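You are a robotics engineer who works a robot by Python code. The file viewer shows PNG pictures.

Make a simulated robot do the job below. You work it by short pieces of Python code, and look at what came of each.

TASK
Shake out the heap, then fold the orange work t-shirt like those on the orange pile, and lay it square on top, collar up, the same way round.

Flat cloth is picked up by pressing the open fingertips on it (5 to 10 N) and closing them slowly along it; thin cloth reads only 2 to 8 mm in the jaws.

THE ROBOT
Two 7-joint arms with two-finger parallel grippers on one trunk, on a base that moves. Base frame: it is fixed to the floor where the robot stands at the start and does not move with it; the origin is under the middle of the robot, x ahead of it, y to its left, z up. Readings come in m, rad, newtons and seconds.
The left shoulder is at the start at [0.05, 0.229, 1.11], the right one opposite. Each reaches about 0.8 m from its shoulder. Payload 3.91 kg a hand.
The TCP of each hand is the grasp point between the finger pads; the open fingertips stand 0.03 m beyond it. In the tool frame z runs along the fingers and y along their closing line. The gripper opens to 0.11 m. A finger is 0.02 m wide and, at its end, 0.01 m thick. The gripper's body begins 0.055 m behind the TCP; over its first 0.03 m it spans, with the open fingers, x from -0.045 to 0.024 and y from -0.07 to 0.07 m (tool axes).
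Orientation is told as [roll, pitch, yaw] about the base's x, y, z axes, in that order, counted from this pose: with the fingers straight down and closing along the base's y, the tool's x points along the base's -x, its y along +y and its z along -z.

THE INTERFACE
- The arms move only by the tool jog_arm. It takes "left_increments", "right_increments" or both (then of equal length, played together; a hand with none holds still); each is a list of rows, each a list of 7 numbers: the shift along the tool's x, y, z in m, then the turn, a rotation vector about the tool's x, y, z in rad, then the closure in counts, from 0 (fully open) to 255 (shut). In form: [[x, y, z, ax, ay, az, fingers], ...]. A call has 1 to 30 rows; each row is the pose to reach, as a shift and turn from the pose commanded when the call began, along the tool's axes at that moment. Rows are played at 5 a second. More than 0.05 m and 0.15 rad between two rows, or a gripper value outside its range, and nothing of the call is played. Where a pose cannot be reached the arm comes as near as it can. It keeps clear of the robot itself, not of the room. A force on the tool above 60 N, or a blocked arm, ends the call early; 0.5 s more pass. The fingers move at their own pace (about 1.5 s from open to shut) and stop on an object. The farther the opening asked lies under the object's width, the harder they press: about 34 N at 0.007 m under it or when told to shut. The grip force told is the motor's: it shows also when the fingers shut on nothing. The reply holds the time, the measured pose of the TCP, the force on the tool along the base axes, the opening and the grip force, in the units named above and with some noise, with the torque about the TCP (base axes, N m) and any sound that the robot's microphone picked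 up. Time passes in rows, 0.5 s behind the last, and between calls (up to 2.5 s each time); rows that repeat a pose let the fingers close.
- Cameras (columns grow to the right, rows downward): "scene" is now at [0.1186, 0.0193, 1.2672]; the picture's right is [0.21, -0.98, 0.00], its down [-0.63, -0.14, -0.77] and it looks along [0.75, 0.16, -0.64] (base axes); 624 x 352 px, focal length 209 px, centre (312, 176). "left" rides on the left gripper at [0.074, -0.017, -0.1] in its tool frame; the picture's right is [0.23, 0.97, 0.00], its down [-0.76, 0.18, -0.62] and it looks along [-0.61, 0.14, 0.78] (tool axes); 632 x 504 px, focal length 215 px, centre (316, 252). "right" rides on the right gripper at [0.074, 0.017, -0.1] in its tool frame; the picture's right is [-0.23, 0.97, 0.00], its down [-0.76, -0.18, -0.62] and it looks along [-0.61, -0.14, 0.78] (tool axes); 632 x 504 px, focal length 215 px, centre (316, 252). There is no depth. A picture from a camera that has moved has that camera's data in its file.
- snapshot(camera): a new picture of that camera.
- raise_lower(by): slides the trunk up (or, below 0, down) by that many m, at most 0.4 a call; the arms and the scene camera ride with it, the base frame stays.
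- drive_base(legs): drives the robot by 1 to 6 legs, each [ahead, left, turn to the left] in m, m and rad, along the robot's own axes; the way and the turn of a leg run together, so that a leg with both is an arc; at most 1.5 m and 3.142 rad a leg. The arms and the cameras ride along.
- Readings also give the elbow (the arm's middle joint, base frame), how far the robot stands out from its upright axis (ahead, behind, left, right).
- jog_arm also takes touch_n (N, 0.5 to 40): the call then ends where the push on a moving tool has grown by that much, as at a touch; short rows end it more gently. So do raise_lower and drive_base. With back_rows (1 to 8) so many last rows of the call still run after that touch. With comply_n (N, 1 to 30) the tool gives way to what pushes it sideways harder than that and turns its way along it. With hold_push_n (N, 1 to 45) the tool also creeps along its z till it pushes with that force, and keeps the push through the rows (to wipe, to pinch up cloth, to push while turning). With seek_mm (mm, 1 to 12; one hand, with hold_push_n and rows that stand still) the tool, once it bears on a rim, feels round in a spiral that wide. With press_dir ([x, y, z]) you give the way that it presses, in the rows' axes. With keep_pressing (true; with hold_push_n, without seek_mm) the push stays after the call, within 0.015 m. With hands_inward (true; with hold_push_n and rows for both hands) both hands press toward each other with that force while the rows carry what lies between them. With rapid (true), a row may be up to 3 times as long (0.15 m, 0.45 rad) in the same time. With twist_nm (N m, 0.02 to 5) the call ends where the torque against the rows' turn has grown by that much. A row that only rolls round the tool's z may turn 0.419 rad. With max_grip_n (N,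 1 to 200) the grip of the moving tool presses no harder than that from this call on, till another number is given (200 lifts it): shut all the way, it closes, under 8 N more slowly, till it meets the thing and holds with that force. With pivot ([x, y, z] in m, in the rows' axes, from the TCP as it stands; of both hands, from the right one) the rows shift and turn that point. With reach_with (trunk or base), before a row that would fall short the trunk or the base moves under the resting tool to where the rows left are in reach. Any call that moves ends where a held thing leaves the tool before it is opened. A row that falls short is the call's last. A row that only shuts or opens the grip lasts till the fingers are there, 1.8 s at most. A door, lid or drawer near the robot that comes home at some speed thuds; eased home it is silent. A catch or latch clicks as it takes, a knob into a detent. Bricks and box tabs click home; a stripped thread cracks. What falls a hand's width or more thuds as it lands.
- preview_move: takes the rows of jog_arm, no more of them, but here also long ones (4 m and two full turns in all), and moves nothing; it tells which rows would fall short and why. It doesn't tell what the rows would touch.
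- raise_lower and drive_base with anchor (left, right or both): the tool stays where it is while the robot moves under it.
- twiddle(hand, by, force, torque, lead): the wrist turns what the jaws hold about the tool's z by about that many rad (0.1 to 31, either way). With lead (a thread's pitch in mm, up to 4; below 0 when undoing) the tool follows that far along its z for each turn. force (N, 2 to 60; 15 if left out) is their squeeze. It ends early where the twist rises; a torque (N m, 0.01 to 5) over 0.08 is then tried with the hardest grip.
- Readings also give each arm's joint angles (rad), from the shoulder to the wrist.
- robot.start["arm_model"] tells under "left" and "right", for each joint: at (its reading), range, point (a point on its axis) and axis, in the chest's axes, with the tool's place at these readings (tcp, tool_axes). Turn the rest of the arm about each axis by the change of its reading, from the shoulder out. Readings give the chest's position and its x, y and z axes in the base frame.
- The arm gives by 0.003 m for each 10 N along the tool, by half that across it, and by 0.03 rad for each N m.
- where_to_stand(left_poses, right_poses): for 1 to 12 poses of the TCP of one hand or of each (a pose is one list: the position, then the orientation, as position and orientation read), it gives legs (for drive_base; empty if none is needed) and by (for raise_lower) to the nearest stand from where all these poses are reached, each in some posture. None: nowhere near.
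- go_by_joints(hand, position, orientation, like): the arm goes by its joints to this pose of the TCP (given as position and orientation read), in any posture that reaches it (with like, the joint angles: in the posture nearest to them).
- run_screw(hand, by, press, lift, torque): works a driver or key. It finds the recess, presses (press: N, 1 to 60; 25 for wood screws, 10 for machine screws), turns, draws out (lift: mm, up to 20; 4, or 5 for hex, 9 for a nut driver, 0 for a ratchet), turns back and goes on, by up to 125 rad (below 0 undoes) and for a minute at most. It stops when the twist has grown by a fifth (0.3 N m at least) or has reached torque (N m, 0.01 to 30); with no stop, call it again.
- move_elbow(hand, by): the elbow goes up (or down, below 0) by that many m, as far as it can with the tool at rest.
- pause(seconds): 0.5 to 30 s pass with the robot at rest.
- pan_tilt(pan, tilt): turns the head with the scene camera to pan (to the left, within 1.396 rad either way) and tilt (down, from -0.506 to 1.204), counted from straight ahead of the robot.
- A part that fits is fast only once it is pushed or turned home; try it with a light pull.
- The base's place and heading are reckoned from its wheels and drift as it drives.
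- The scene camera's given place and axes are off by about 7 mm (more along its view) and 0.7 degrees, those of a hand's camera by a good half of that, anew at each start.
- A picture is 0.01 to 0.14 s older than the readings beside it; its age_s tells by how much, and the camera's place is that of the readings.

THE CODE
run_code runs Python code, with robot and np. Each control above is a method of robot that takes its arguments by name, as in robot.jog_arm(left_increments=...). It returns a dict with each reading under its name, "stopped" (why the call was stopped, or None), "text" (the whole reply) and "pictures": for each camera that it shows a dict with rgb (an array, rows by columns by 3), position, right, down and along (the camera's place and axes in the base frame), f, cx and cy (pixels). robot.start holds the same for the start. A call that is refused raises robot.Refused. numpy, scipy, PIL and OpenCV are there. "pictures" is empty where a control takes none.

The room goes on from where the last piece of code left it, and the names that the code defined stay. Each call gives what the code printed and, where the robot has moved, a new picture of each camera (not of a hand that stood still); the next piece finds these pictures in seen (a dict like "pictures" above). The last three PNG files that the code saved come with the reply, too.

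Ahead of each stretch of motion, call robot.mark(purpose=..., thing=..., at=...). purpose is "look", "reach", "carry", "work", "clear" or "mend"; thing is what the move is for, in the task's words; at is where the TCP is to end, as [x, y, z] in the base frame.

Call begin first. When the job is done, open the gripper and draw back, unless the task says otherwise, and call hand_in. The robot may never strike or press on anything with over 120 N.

Request:
begin()

```text
The code runs in /workdir/runs/start0.
time: 0.0
left_position: [0.3527, 0.2276, 1.1228]
left_orientation: [0.007, -0.007, 0.0]
left_ft_force: [0.0, 0.0, 0.0]
left_moment: [0.0, 0.0, 0.0]
left_opening: 0.11
left_grip_force: 0.1
left_joint angles: [-0.473, 2.274, 0.948, 2.0, 2.258, -1.592, 0.918]
left_elbow: [0.1569, 0.455, 1.2941]
right_position: [0.3495, -0.0547, 1.145]
right_orientation: [0.002, -0.006, -0.005]
right_ft_force: [0.0, 0.0, 0.0]
right_moment: [0.0, 0.0, 0.0]
right_opening: 0.11
right_grip_force: 0.1
right_joint angles: [2.224, 0.442, -1.58, 1.792, -0.937, 1.695, -1.747]
right_elbow: [0.2792, -0.343, 1.285]
trunk travel left (down, up): [-0.33, 0.173]
robot x, y, heading: [0.0011, -0.0048, 0.002]
stands out: [0.4, 0.3, 0.53, 0.4]
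chest position: [0.0001, 0.0, 1.1097]
chest axes: [[1.0, 0.0, 0.0], [0.0, 1.0, 0.0], [0.0, 0.0, 1.0]]
head pan, tilt: [0.213, 0.698]
at 0 s; pictures: scene, right, left
```

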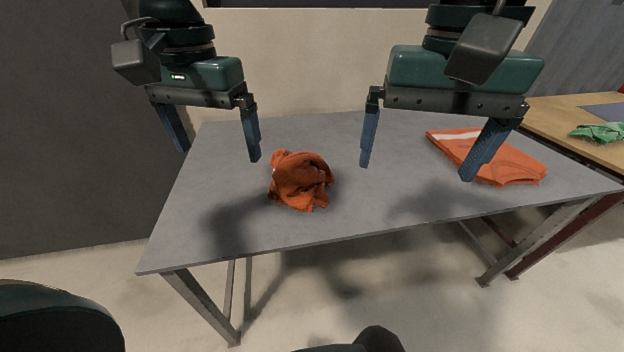

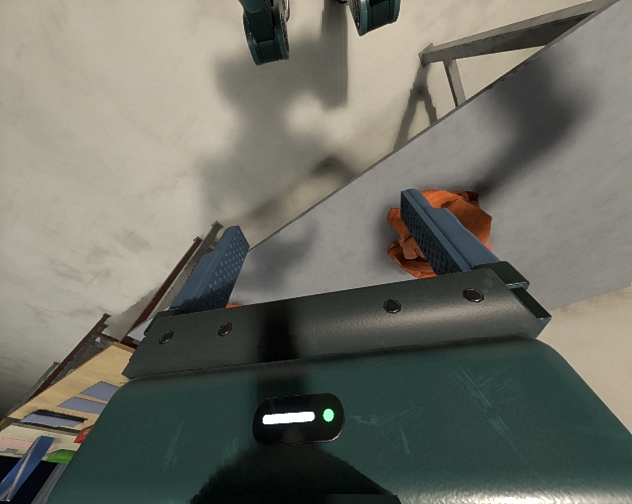

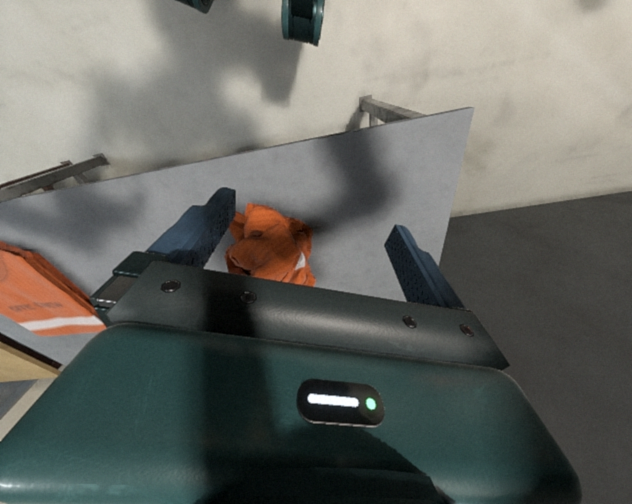

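```python
from PIL import Image
import cv2, json
print(robot.start.keys())
for k,v in robot.start['pictures'].items():
    print(k,{a:(b if a!='rgb' else b.shape) for a,b in v.items()})
def save(p,name,scale=2,crop=None):
    im=p['rgb'] if isinstance(p,dict) else p
    if crop is not None:
        x0,y0,x1,y1=crop; im=im[y0:y1,x0:x1]
    im=cv2.resize(np.ascontiguousarray(im),None,fx=scale,fy=scale,interpolation=cv2.INTER_CUBIC)
    Image.fromarray(im).save(name)
P=robot.start['pictures']
save(P['scene'],'a.png',3)
save(P['left'],'b.png',4,(0,180,340,380))
print(robot.start['arm_model'])
print(robot.start['text'])
```

```text
dict_keys(['stopped', 'text', 'time', 'left_position', 'left_orientation', 'left_ft_force', 'left_moment', 'left_opening', 'left_grip_force', 'left_joint angles', 'left_elbow', 'right_position', 'right_orientation', 'right_ft_force', 'right_moment', 'right_opening', 'right_grip_force', 'right_joint angles', 'right_elbow', 'trunk travel left (down, up)', 'robot x, y, heading', 'stands out', 'chest position', 'chest axes', 'head pan, tilt', 'pictures', 'arm_model'])
scene {'position': array([0.1186, 0.0193, 1.2672]), 'right': array([ 0.2112, -0.9774,  0.    ]), 'down': array([-0.628 , -0.1357, -0.7663]), 'along': array([ 0.749 ,  0.1619, -0.6425]), 'f': 208.6, 'cx': 312.0, 'cy': 176.0, 'age_s': 0.084, 'rgb': (352, 624, 3)}
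right {'position': array([ 0.2751, -0.0372,  1.2455]), 'right': array([0.2321, 0.9728, 0.0021]), 'down': array([ 0.7575, -0.1821,  0.6269]), 'along': array([ 0.6102, -0.1439, -0.7791]), 'f': 215.3, 'cx': 316.0, 'cy': 252.0, 'age_s': 0.098, 'rgb': (504, 632, 3)}
left {'position': array([0.2781, 0.2099, 1.222 ]), 'right': array([-0.2279,  0.9736,  0.0052]), 'down': array([0.7575, 0.1739, 0.6293]), 'along': array([ 0.6119,  0.1473, -0.7772]), 'f': 215.3, 'cx': 316.0, 'cy': 252.0, 'age_s': 0.102, 'rgb': (504, 632, 3)}
{'left': {'at': [-0.47281, 2.27329, 0.94684, 2.00015, 2.25828, -1.59244, 0.91857], 'range': [[-1.15192, 2.96706], [-0.40143, 2.56563], [-2.56563, 2.56563], [0.03491, 2.51327], [-2.86234, 2.86234], [-2.00713, 2.00713], [-3.00197, 3.00197]], 'point': [[0.05, 0.1646, 0.0], [0.05, 0.229, 0.0], [0.0774, 0.3, 0.0535], [0.1573, 0.4551, 0.184], [0.2275, 0.3883, 0.1988], [0.3514, 0.2263, 0.2029], [0.3517, 0.2267, 0.1479]], 'axis': [[0.0, -1.0, 0.0], [0.8903, 0.0, -0.4554], [-0.2942, -0.7632, -0.5753], [0.5195, 0.3775, -0.7665], [-0.6069, 0.7945, -0.0201], [-0.7945, -0.6072, -0.0096], [-0.0067, -0.0071, 1.0]], 'slides': [False, False, False, False, False, False, False], 'tcp': [0.3526, 0.2276, 0.0129], 'tool_axes': [[-1.0, -0.0003, -0.0067], [-0.0004, 1.0, 0.0071], [0.0067, 0.0071, -1.0]]}, 'right': {'at': [2.22442, 0.44104, -1.57935, 1.79176, -0.93654, 1.69524, -1.74707], 'range': [[-1.15192, 2.96706], [-0.40143, 2.56563], [-2.56563, 2.56563], [0.03491, 2.51327], [-2.86234, 2.86234], [-2.00713, 2.00713], [-3.00197, 3.00197]], 'point': [[0.05, -0.1646, 0.0], [0.05, -0.229, 0.0], [0.1168, -0.2687, 0.0511], [0.2795, -0.3432, 0.1755], [0.3121, -0.2539, 0.1995], [0.3485, -0.0549, 0.2252], [0.3488, -0.0548, 0.1702]], 'axis': [[0.0, -1.0, 0.0], [0.608, 0.0, -0.7939], [0.718, -0.4269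, 0.5498], [-0.6051, 0.0077, 0.7961], [0.1784, 0.9758, 0.1262], [-0.9836, 0.1804, -0.005], [0.0053, 0.0012, -1.0]], 'slides': [False, False, False, False, False, False, False], 'tcp': [0.3495, -0.0546, 0.0352], 'tool_axes': [[-1.0, 0.0052, -0.0053], [0.0052, 1.0, 0.0012], [0.0053, 0.0012, -1.0]]}}
time: 0.0
left_position: [0.3527, 0.2276, 1.1228]
left_orientation: [0.007, -0.007, 0.0]
left_ft_force: [0.0, 0.0, 0.0]
left_moment: [0.0, 0.0, 0.0]
left_opening: 0.11
left_grip_force: 0.1
left_joint angles: [-0.473, 2.274, 0.948, 2.0, 2.258, -1.592, 0.918]
left_elbow: [0.1569, 0.455, 1.2941]
right_position: [0.3495, -0.0547, 1.145]
right_orientation: [0.002, -0.006, -0.005]
right_ft_force: [0.0, 0.0, 0.0]
right_moment: [0.0, 0.0, 0.0]
right_opening: 0.11
right_grip_force: 0.1
right_joint angles: [2.224, 0.442, -1.58, 1.792, -0.937, 1.695, -1.747]
right_elbow: [0.2792, -0.343, 1.285]
trunk travel left (down, up): [-0.33, 0.173]
robot x, y, heading: [0.0011, -0.0048, 0.002]
stands out: [0.4, 0.3, 0.53, 0.4]
chest position: [0.0001, 0.0, 1.1097]
chest axes: [[1.0, 0.0, 0.0], [0.0, 1.0, 0.0], [0.0, 0.0, 1.0]]
head pan, tilt: [0.213, 0.698]
at 0 s; pictures: a.png, b.png
```

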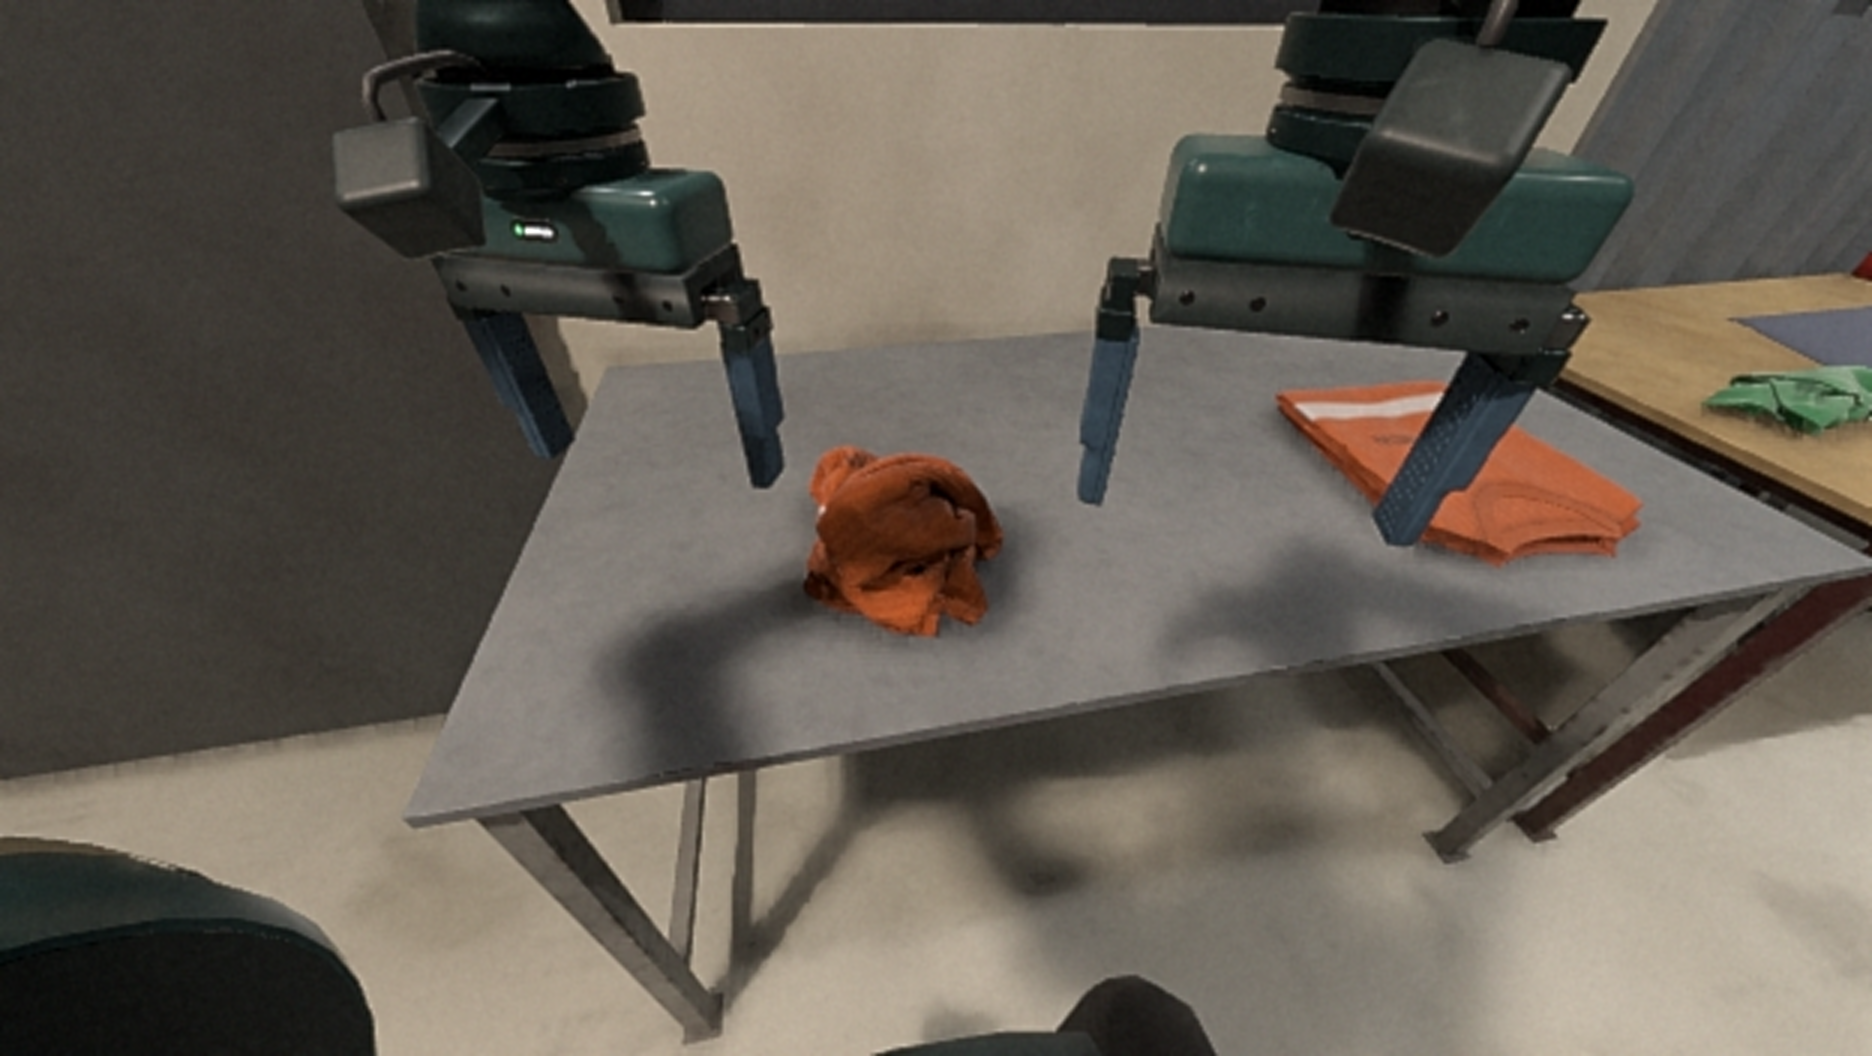

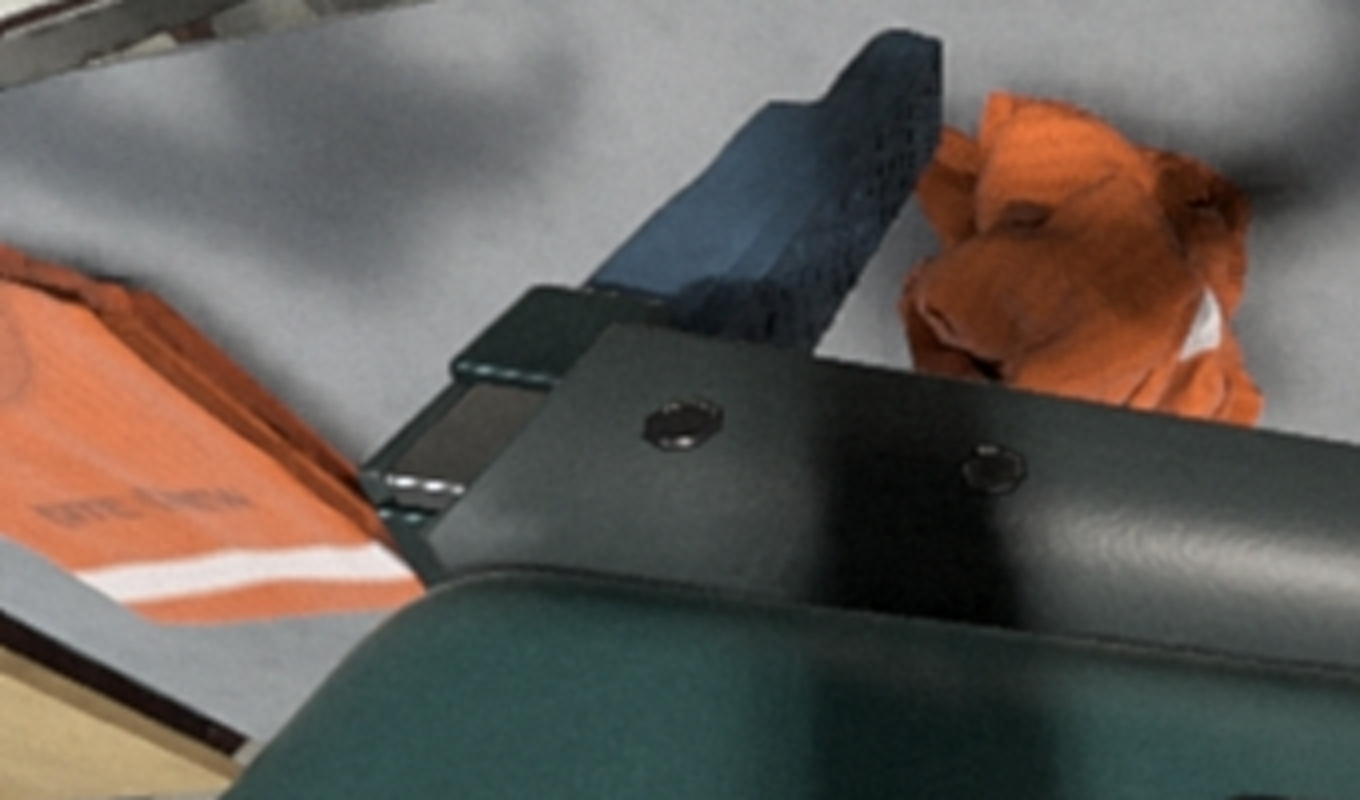

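```python
def ray(p,u,v):
    d=p['along']+p['right']*(u-p['cx'])/p['f']+p['down']*(v-p['cy'])/p['f']
    return np.array(p['position']),d/np.linalg.norm(d)
def tri(*obs):
    A=np.zeros((3,3));b=np.zeros(3);R=[]
    for p,u,v in obs:
        o,d=ray(p,u,v);M=np.eye(3)-np.outer(d,d);A+=M;b+=M@o;R.append((o,M))
    x=np.linalg.solve(A,b)
    return x,[float(np.linalg.norm(M@(x-o))) for o,M in R]
def onz(p,u,v,z):
    o,d=ray(p,u,v);return o+d*(z-o[2])/d[2]
def proj(p,X):
    r=np.asarray(X)-p['position'];z=r@p['along']
    return np.stack([p['cx']+p['f']*(r@p['right'])/z,p['cy']+p['f']*(r@p['down'])/z],-1)
np.set_printoptions(precision=4,suppress=True)
print(tri((P['scene'],135.5,272),(P['left'],472.5,107)))
print(tri((P['scene'],313,211),(P['left'],247.5,203.5)))
print(tri((P['scene'],274,171),(P['left'],302,261)))
def topview(p,z,x0,x1,y0,y1,res=0.001,grid=0.1):
    xs=np.arange(x1,x0,-res);ys=np.arange(y1,y0,-res)
    X,Y=np.meshgrid(xs,ys,indexing='ij')
    pts=np.stack([X,Y,np.full_like(X,z)],-1)
    uv=proj(p,pts).astype(np.float32)
    beh=((pts-p['position'])@p['along'])<=0.01
    uv[beh]=-10
    im=cv2.remap(np.ascontiguousarray(p['rgb']),uv[...,0]-0.5,uv[...,1]-0.5,cv2.INTER_CUBIC)
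    if grid:
        for x in np.arange(np.ceil(x0/grid-1e-6)*grid,x1+1e-6,grid):
            r=int(round((x1-x)/res));ov=im.copy();cv2.line(ov,(0,r),(im.shape[1],r),(0,255,255),1);im=cv2.addWeighted(ov,0.35,im,0.65,0);cv2.putText(im,'%.2f'%x,(2,r-2),0,0.45,(255,255,0),1)
        for y in np.arange(np.ceil(y0/grid-1e-6)*grid,y1+1e-6,grid):
            c=int(round((y1-y)/res));ov=im.copy();cv2.line(ov,(c,0),(c,im.shape[0]),(0,255,255),1);im=cv2.addWeighted(ov,0.35,im,0.65,0);cv2.putText(im,'%.2f'%y,(c+2,14),0,0.45,(255,255,0),1)
    return im
```

```text
(array([0.2565, 0.4832, 0.7731]), [0.0036589139329090696, 0.003658913932909153])
(array([0.5361, 0.1081, 0.7643]), [0.0026101000606113052, 0.002610100060611252])
(array([0.6172, 0.2562, 0.8368]), [0.00130006584930507, 0.0013000658493050419])
at 0 s; pictures: none, as the robot has not moved
```

```python
Image.fromarray(topview(P['scene'],0.765,0.1,1.4,-1.3,0.7,0.0015)).save('a.png')
Image.fromarray(topview(P['left'],0.765,0.1,1.4,-1.3,0.7,0.0015)).save('b.png')
for uv in [(135.5,272),(203,122),(623,189),(363,111)]:
    print(onz(P['scene'],*uv,0.765))
```

```text
[0.2605 0.4868 0.765 ]
[1.0246 0.8196 0.765 ]
[ 0.8642 -0.9293  0.765 ]
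[ 1.358 -0.024  0.765]
at 0 s; pictures: a.png, b.png
```

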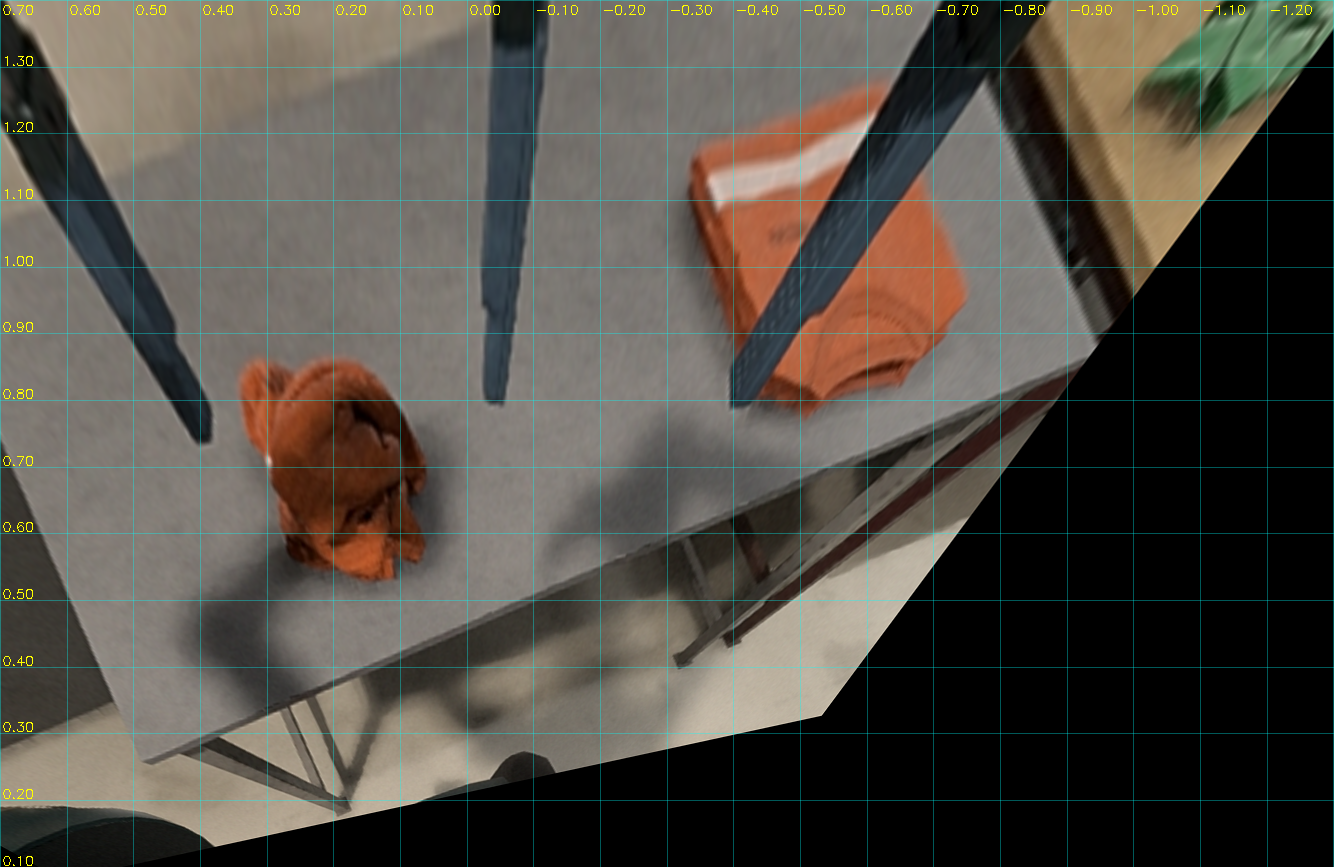

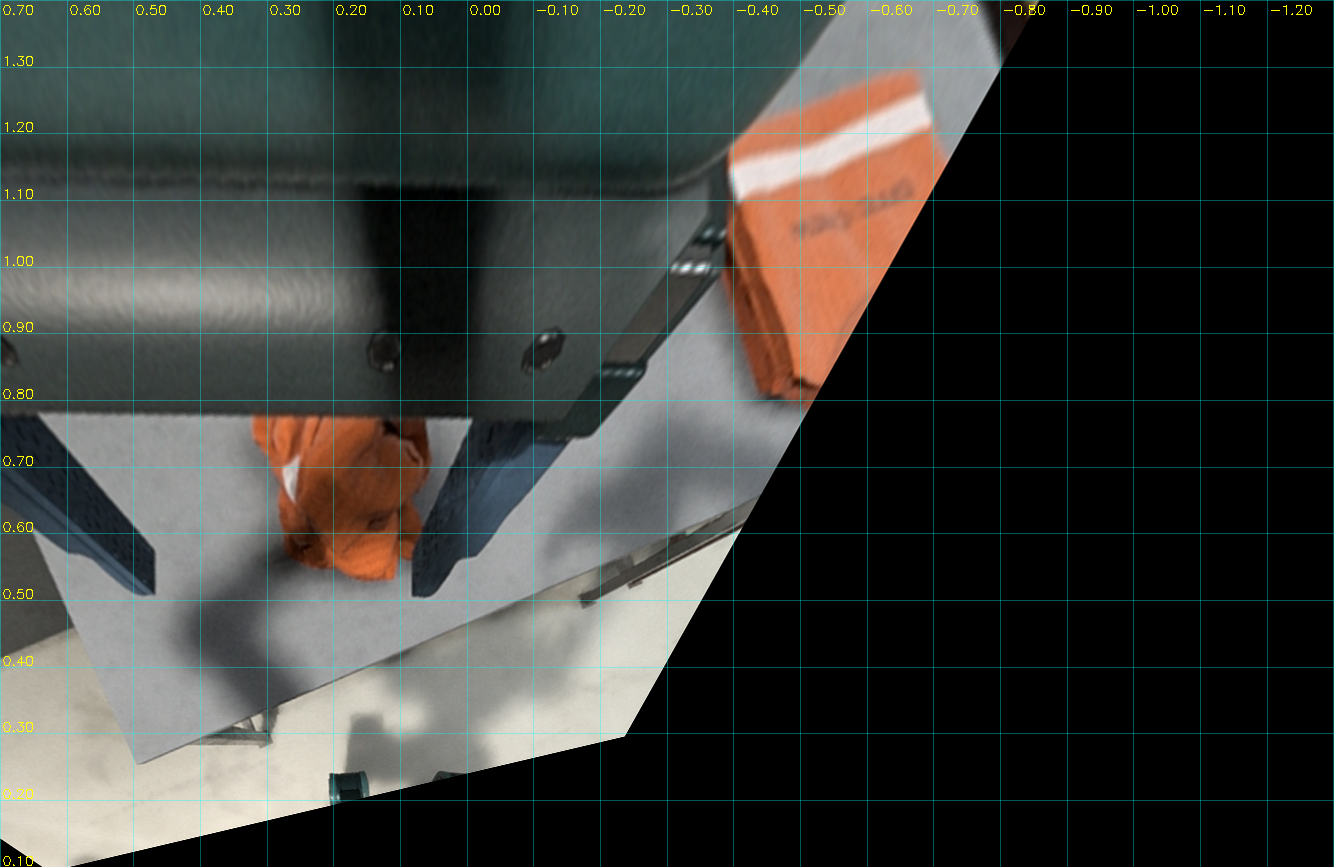

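```python
Image.fromarray(topview(P['left'],0.0,-0.5,1.4,-1.3,1.3,0.002,0.2)).save('a.png')
Image.fromarray(topview(P['scene'],0.0,-0.5,2.0,-1.6,1.6,0.003,0.2)).save('b.png')
save(P['right'],'c.png',4,(180,0,460,120))
print(tri((P['left'],303,40),(P['right'],378,30)))
print(tri((P['left'],203,12),(P['right'],268,62)))
```

```text
(array([0.2087, 0.1599, 0.3796]), [0.0031278747152047185, 0.0031278747152046382])
(array([ 0.1879, -0.2064,  0.1169]), [0.00596410554424146, 0.0059641055442415])
at 0 s; pictures: a.png, b.png, c.png
```

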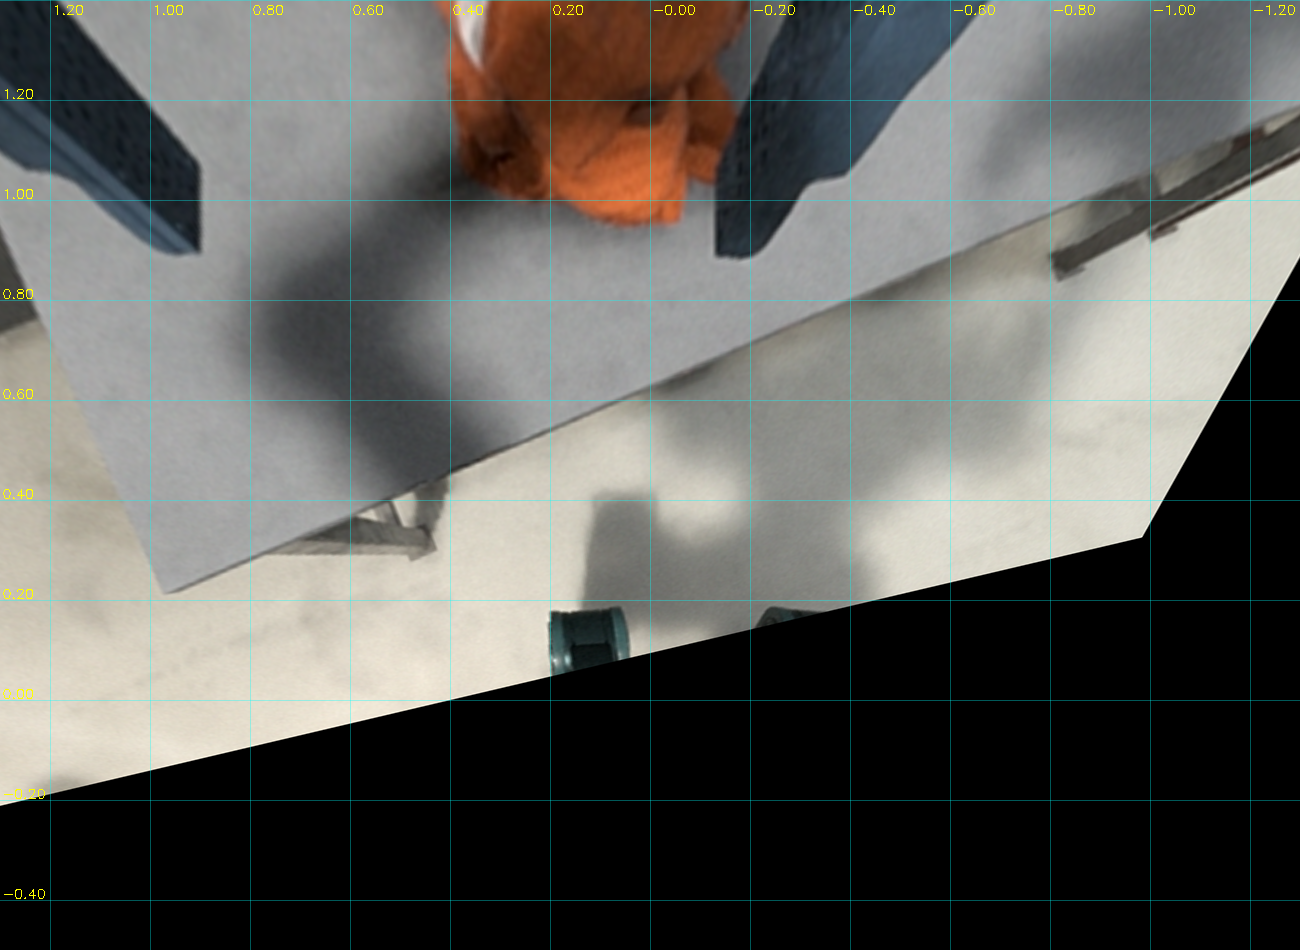

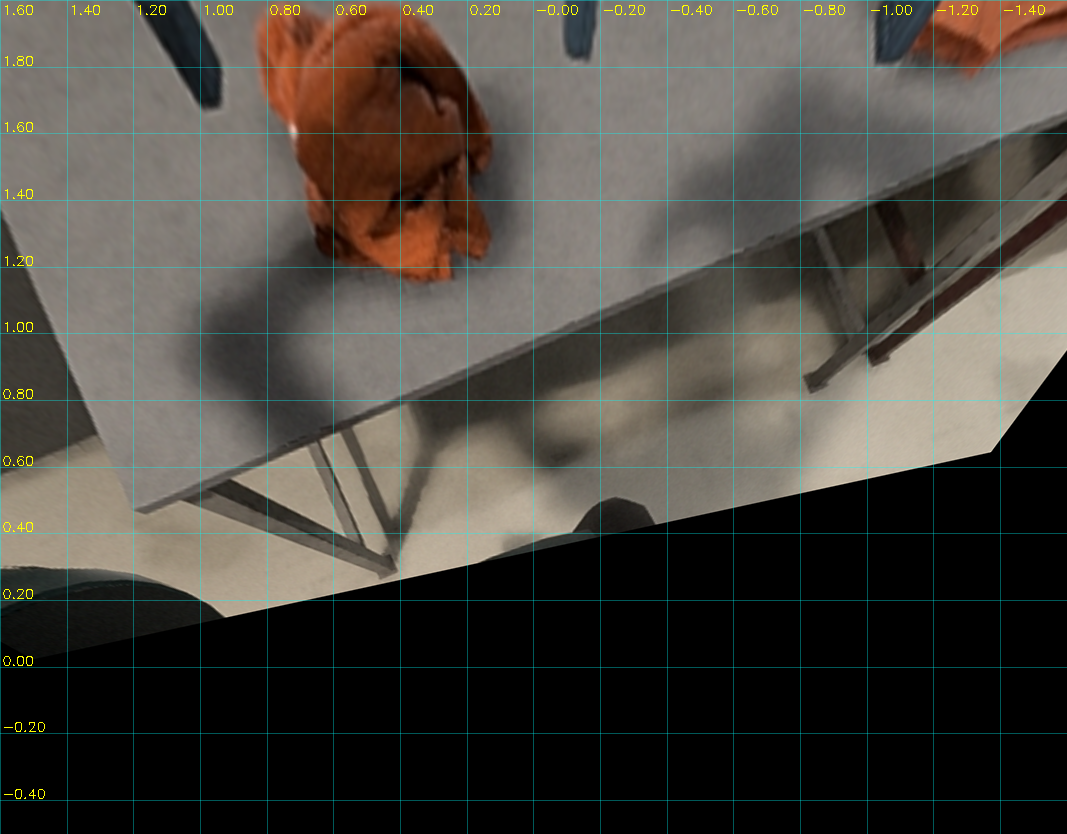

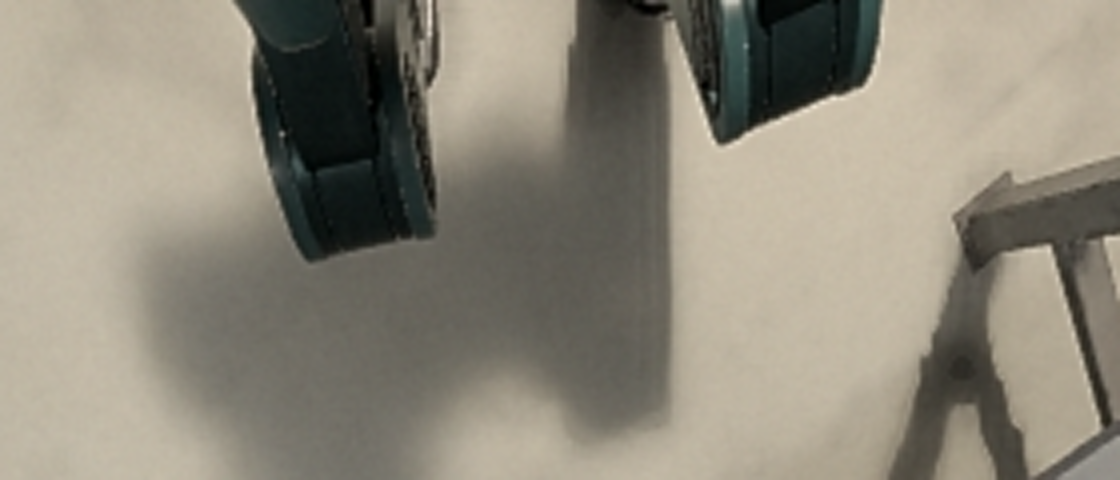

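```python
from scipy.spatial.transform import Rotation as Rot, Slerp
R0=np.diag([-1.,1,-1])
TH=0.403; T0=np.array([0.2605,0.4868,0]); ZT=0.765
def Rz(a): return Rot.from_euler('z',a).as_matrix()
def Ry(a): return Rot.from_euler('y',a).as_matrix()
def Rx(a): return Rot.from_euler('x',a).as_matrix()
def t2b(p): return T0+np.asarray(p,float)@Rz(TH).T
def b2t(p): return (np.asarray(p,float)-T0)@Rz(TH)
def ori2R(o): return Rot.from_euler('xyz',o).as_matrix()@R0
def R2ori(R): return Rot.from_matrix(R@R0.T).as_euler('xyz')
S=dict(robot.start)
def upd(r):
    global S
    for k,v in r.items():
        if k!='pictures': S[k]=v
    return r
def pose(h): return b2t(S[h+'_position']), Rz(TH).T@ori2R(S[h+'_orientation'])
def base():
    x,y,h=S['robot x, y, heading']; p=b2t([x,y,0]); return np.array([p[0],p[1],h-TH])
def st():
    print('t',S['time'],'stopped',S.get('stopped'),'base',base(),'chest z',S['chest position'][2],'out',S['stands out'])
    for h in('left','right'):
        p,R=pose(h)
        print(h,p,'z',R[:,2].round(2),'y',R[:,1].round(2),'F',(np.array(S[h+'_ft_force'])@Rz(TH)).round(1),'open',S[h+'_opening'],'g',S[h+'_grip_force'],'\n    q',S[h+'_joint angles'],'elb',b2t(S[h+'_elbow']).round(2))
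def drive_to(u,v,dh=0,**kw):
    b=base(); d=Rz(b[2]).T@np.array([u-b[0],v-b[1],0]); th=dh-b[2]
    if abs(th)>1e-3:
        Vm=np.array([[np.sin(th),-(1-np.cos(th))],[1-np.cos(th),np.sin(th)]])/th
        d[:2]=np.linalg.solve(Vm,d[:2])
    return upd(robot.drive_base(legs=[[float(d[0]),float(d[1]),float(th)]],**kw))
def tcam(p):
    q=dict(p); q['position']=b2t(p['position'])
    for k in('right','down','along'): q[k]=np.asarray(p[k])@Rz(TH)
    return q
def snap(c,n=1):
    ims=[]
    for i in range(n):
        r=robot.snapshot(camera=c); p=r['pictures'][c]; ims.append(p['rgb'].astype(np.float32))
    q=tcam(p); q['rgb']=np.clip(np.mean(ims,0),0,255).astype(np.uint8); return q
def mark(purpose,thing,at): robot.mark(purpose=purpose,thing=thing,at=[float(x) for x in t2b(at)])
mark('reach','the heap (orange work t-shirt)',[0.25,-0.43,0.95])
r=drive_to(-0.30,-0.52); print(r['text'])
r=upd(robot.raise_lower(by=0.17)); st()
```

```text
time: 2.1
left_position: [0.4222, 0.2422, 1.1226]
left_orientation: [0.007, -0.007, 0.403]
left_ft_force: [-0.1, 0.1, -0.2]
left_moment: [-0.03, -0.01, 0.0]
left_opening: 0.11
left_grip_force: 0.0
left_joint angles: [-0.473, 2.274, 0.946, 2.0, 2.258, -1.592, 0.918]
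left_elbow: [0.153, 0.3749, 1.294]
right_position: [0.53, -0.0189, 1.1449]
right_orientation: [0.002, -0.005, 0.398]
right_ft_force: [0.4, -0.2, -0.1]
right_moment: [0.02, 0.04, 0.01]
right_opening: 0.11
right_grip_force: 0.2
right_joint angles: [2.224, 0.442, -1.58, 1.792, -0.937, 1.695, -1.747]
right_elbow: [0.5791, -0.312, 1.285]
trunk travel left (down, up): [-0.33, 0.173]
robot x, y, heading: [0.184, -0.1032, 0.401]
stands out: [0.4, 0.3, 0.52, 0.4]
chest position: [0.1869, -0.1056, 1.1097]
chest axes: [[0.9198, 0.3924, -0.0002], [-0.3924, 0.9198, 0.0002], [0.0002, -0.0001, 1.0]]
head pan, tilt: [0.213, 0.698]
t 4.8 stopped None base [-0.3014 -0.5131 -0.002 ] chest z 1.2792 out [0.4, 0.3, 0.53, 0.4]
left [ 0.0529 -0.2886  1.2921] z [ 0.01  0.01 -1.  ] y [-0.    1.    0.01] F [-0.   0.2  0. ] open 0.11 g 0.0 
    q [-0.475, 2.272, 0.949, 2.0, 2.257, -1.593, 0.92] elb [-0.14 -0.06  1.46]
right [ 0.0498 -0.5711  1.3146] z [ 0.01  0.   -1.  ] y [0. 1. 0.] F [ 0.5 -0.2  0.1] open 0.11 g 0.0 
    q [2.224, 0.442, -1.578, 1.792, -0.937, 1.695, -1.745] elb [-0.02 -0.86  1.46]
at 5 s; pictures: scene, right, left
```

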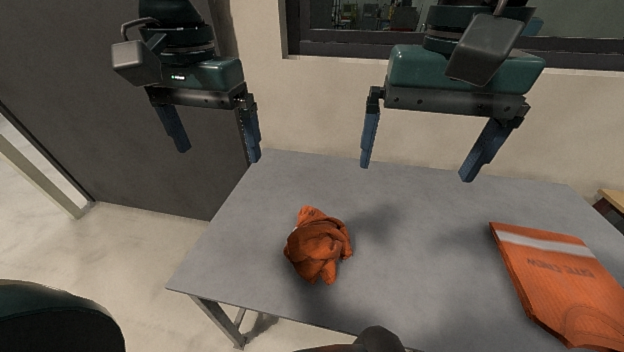

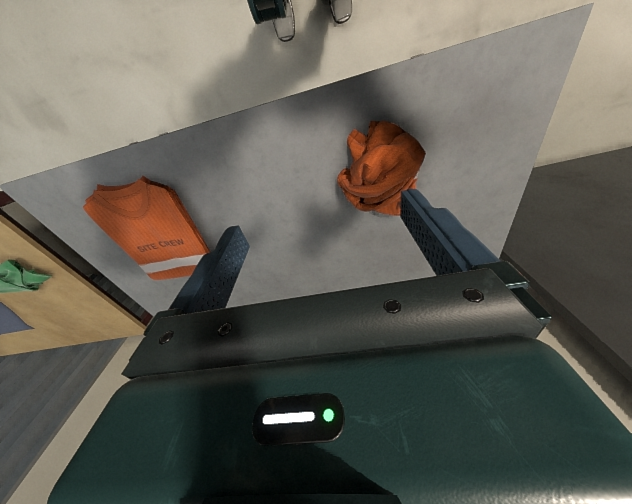

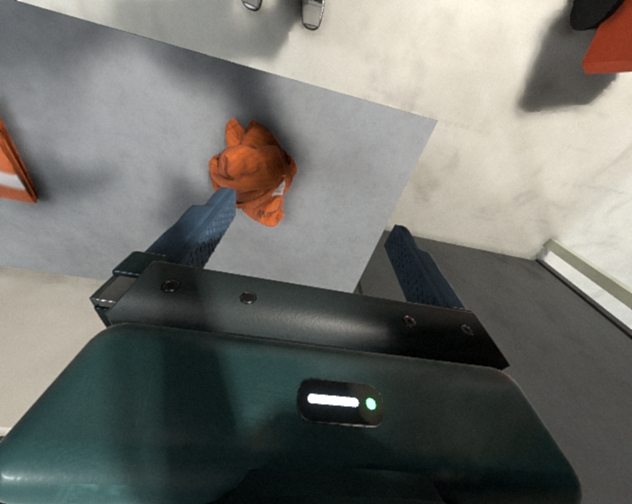

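```python
A={c:snap(c,6) for c in('scene','left','right')}
A0=A
Image.fromarray(topview(A['right'],0.80,-0.1,0.9,-1.65,0.1,0.001)).save('a.png')
def crop(p,box,s):
    x0,y0,x1,y1=box
    return cv2.resize(np.ascontiguousarray(p['rgb'][y0:y1,x0:x1]),None,fx=s,fy=s,interpolation=cv2.INTER_CUBIC)
def gam(im,g=0.7): return (255*(im/255.)**g).astype(np.uint8)
def hcat(*ims):
    H=max(i.shape[0] for i in ims)
    return np.concatenate([np.pad(i,((0,H-i.shape[0]),(0,4),(0,0))) for i in ims],1)
Image.fromarray(gam(hcat(crop(A['scene'],(270,195,370,295),6),crop(A['right'],(330,115,435,220),6)[::-1,::-1],crop(A['left'],(200,112,305,232),5)[::-1,::-1]))).save('b.png')
Image.fromarray(gam(hcat(crop(A['scene'],(480,210,624,352),6),crop(A['right'],(75,165,220,290),6)[::-1,::-1]))).save('c.png')
```

```text
at 5 s; pictures: a.png, b.png, c.png
```

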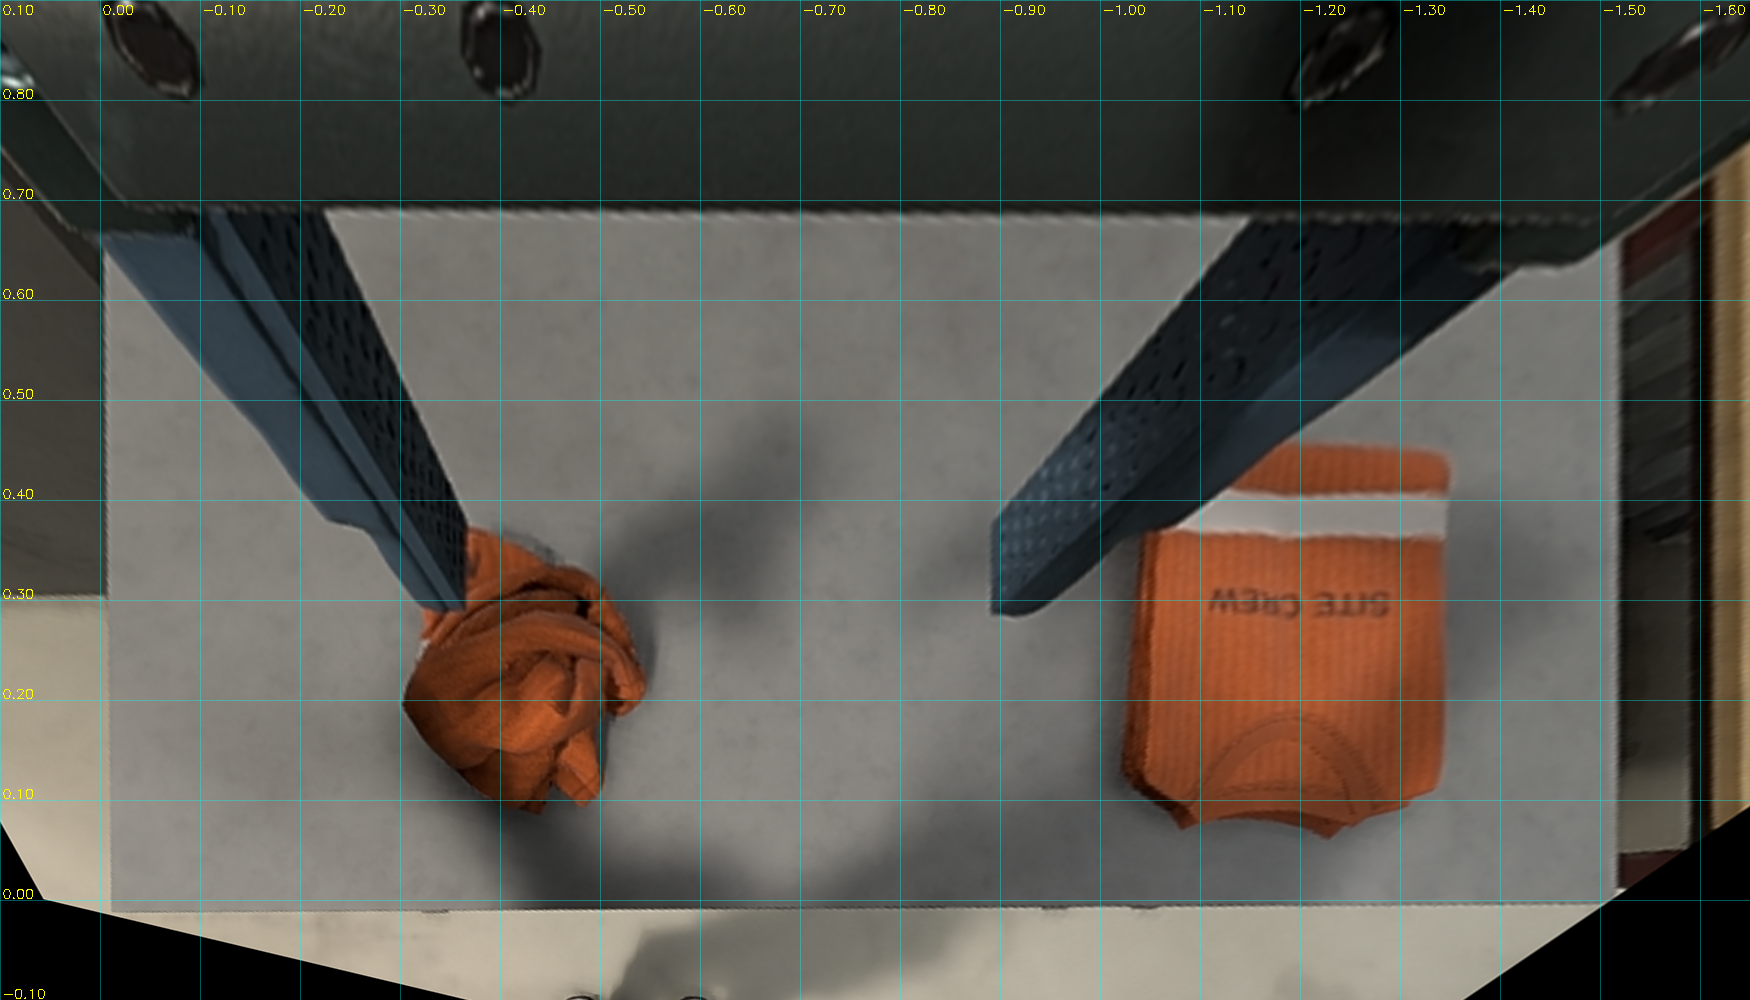

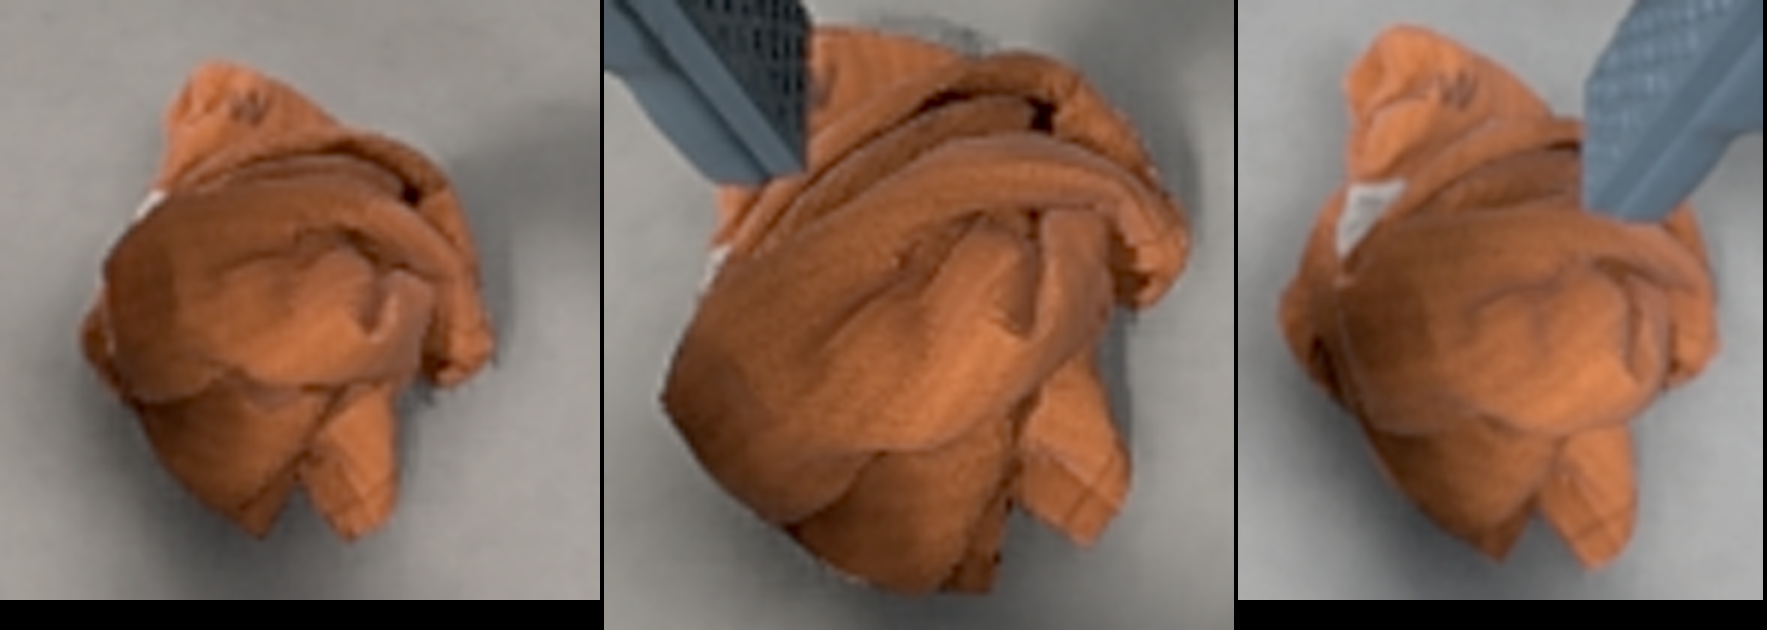

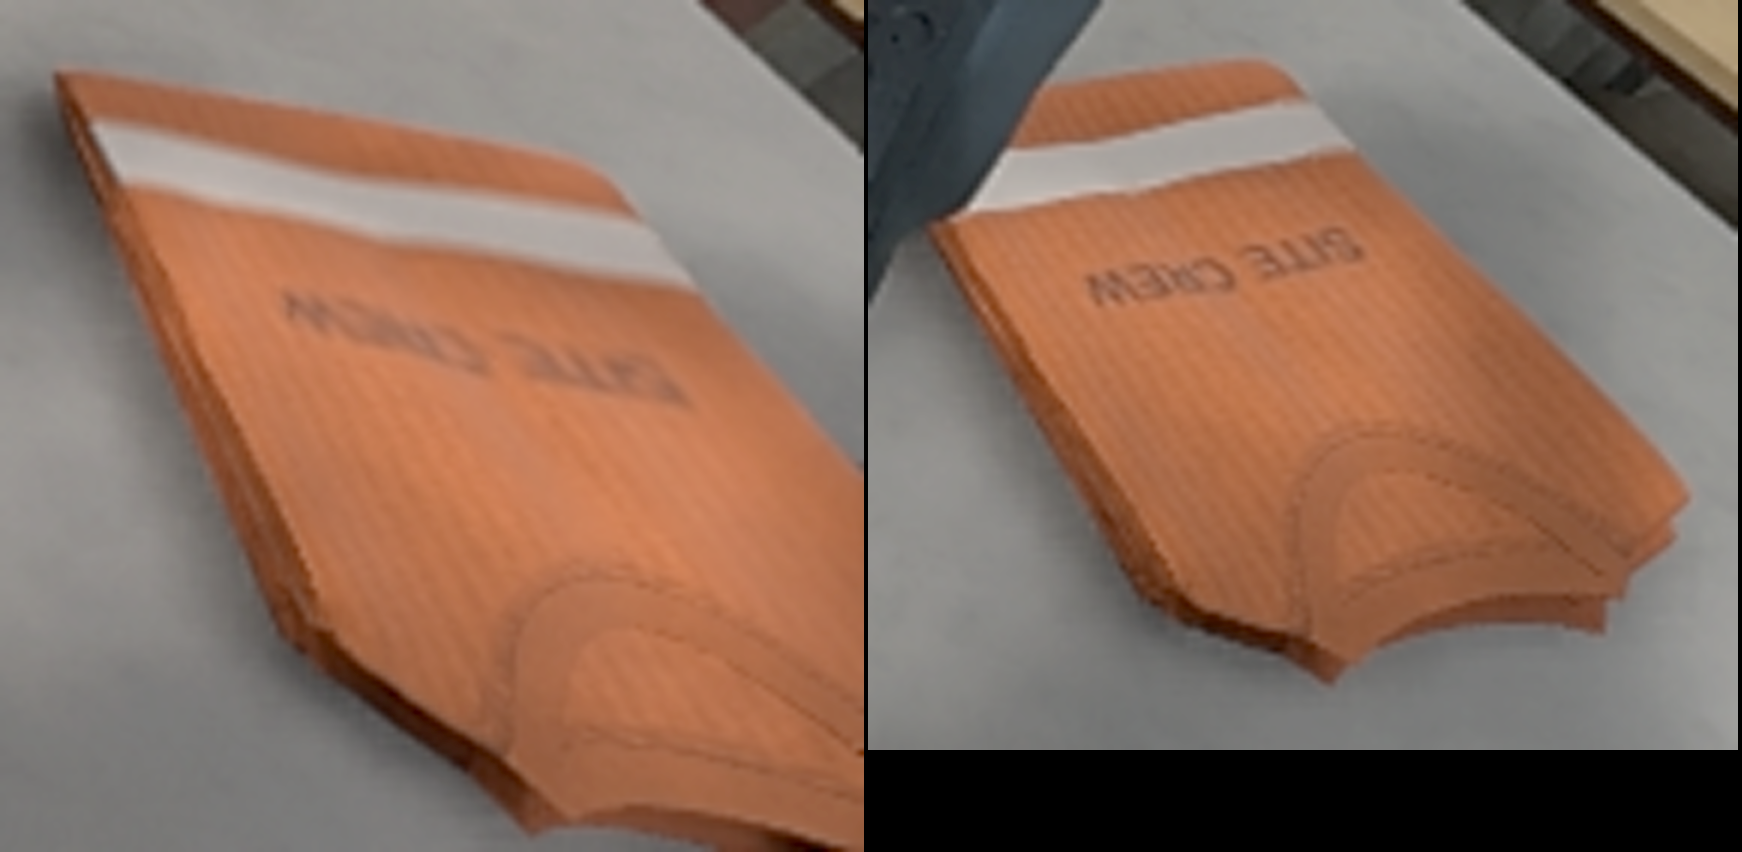

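```python
def sc(x,y): return (A['scene'],480+x/6,210+y/6)
def rc(x,y): return (A['right'],220-(x-868)/6,290-y/6)
for n,a,b in [('neckL',(568,818),(1335,655)),('shL',(320,610),(1185,593)),('W',(285,305),(1088,290)),('S',(685,395),(1360,248)),('stripeR far',(640,217),(1308,100)),('stripeR near',(700,292),(1355,148)),('low neckL',(530,833),(1330,685))]:
    print(n,tri(sc(*a),rc(*b)))
def s1(x,y): return (A['scene'],270+x/6,195+y/6)
def r1(x,y): return (A['right'],435-(x-604)/6,220-y/6)
def l1(x,y): return (A['left'],305-(x-1238)/5,232-y/5)
print('tipR',tri(s1(353,540),r1(1087,545),l1(1592,570)))
print('tipL',tri(s1(263,540),r1(990,590),l1(1502,562)))
print('top',tri(s1(370,333),r1(1020,335),l1(1635,372)))
print('W',tri(s1(250,108),l1(1457,90)))
print('corner',tri((A['scene'],166.5,287),(A['right'],592,3.5),(A['left'],437,120.5)))
print('farcorner',tri((A['scene'],569,184),(A['right'],150,311)))
# arm model
AM=robot.start['arm_model']
def fk(h,q):
    m=AM[h];R=np.eye(3);t=np.zeros(3);pts=[]
    for i in range(7):
        a=np.array(m['axis'][i]);p=np.array(m['point'][i])
        pts.append(R@p+t)
        Ri=Rot.from_rotvec(a/np.linalg.norm(a)*(q[i]-m['at'][i])).as_matrix()
        t=R@(p-Ri@p)+t;R=R@Ri
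    return R@np.array(m['tcp'])+t, R@np.array(m['tool_axes']).T, np.array(pts)
for h in('left','right'):
    p,R,pts=fk(h,S[h+'_joint angles']);print(p,R.round(2),np.linalg.norm(pts[3]-pts[1]),np.linalg.norm(pts[5]-pts[3]),np.linalg.norm(p-pts[5]))
```

```text
neckL (array([ 0.0915, -1.1372,  0.7496]), [0.0007109186352395249, 0.0007109186352394661])
shL (array([ 0.1184, -1.0119,  0.8336]), [0.004271227654897817, 0.004271227654897809])
W (array([ 0.3164, -1.1309,  0.7719]), [0.0034900507813014543, 0.003490050781301554])
S (array([ 0.3   , -1.3032,  0.7799]), [0.005622250072937415, 0.005622250072936837])
stripeR far (array([ 0.4065, -1.3437,  0.7935]), [0.006317455920666856, 0.006317455920666787])
stripeR near (array([ 0.3703, -1.358 ,  0.7807]), [0.006882695890607786, 0.006882695890607548])
low neckL (array([ 0.0765, -1.1073,  0.7647]), [0.003207551736219329, 0.0032075517362194685])
tipR (array([ 0.0988, -0.4827,  0.7721]), [0.006734253439641404, 0.005330845401183709, 0.0014999670534483949])
tipL (array([ 0.0918, -0.4391,  0.7689]), [0.005589709321996894, 0.0049452875269597575, 0.0010353541645961146])
top (array([ 0.1652, -0.4766,  0.86  ]), [0.0075937735766561714, 0.006431342753399455, 0.0025114772999619652])
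W (array([ 0.3166, -0.3885,  0.8296]), [0.0006323050013247423, 0.0006323050013248568])
corner (array([-0.01  ,  0.0063,  0.7675]), [0.009667267850267832, 0.0059105356982050205, 0.0038313509833947713])
farcorner (array([ 0.255 , -0.9633,  1.1439]), [0.005328268369529882, 0.005328268369529772])
[0.3528 0.2277 0.0128] [[-1.   -0.    0.01]
 [-0.    1.    0.01]
 [-0.01  0.01 -1.  ]] 0.3106291958400696 0.30063510105821845 0.1900082366330946
[ 0.3495 -0.0546  0.0355] [[-1.    0.01  0.01]
 [ 0.01  1.    0.  ]
 [-0.01  0.   -1.  ]] 0.3106640271971313 0.30057940836963315 0.19000286840864786
at 5 s; pictures: none, as the robot has not moved
```

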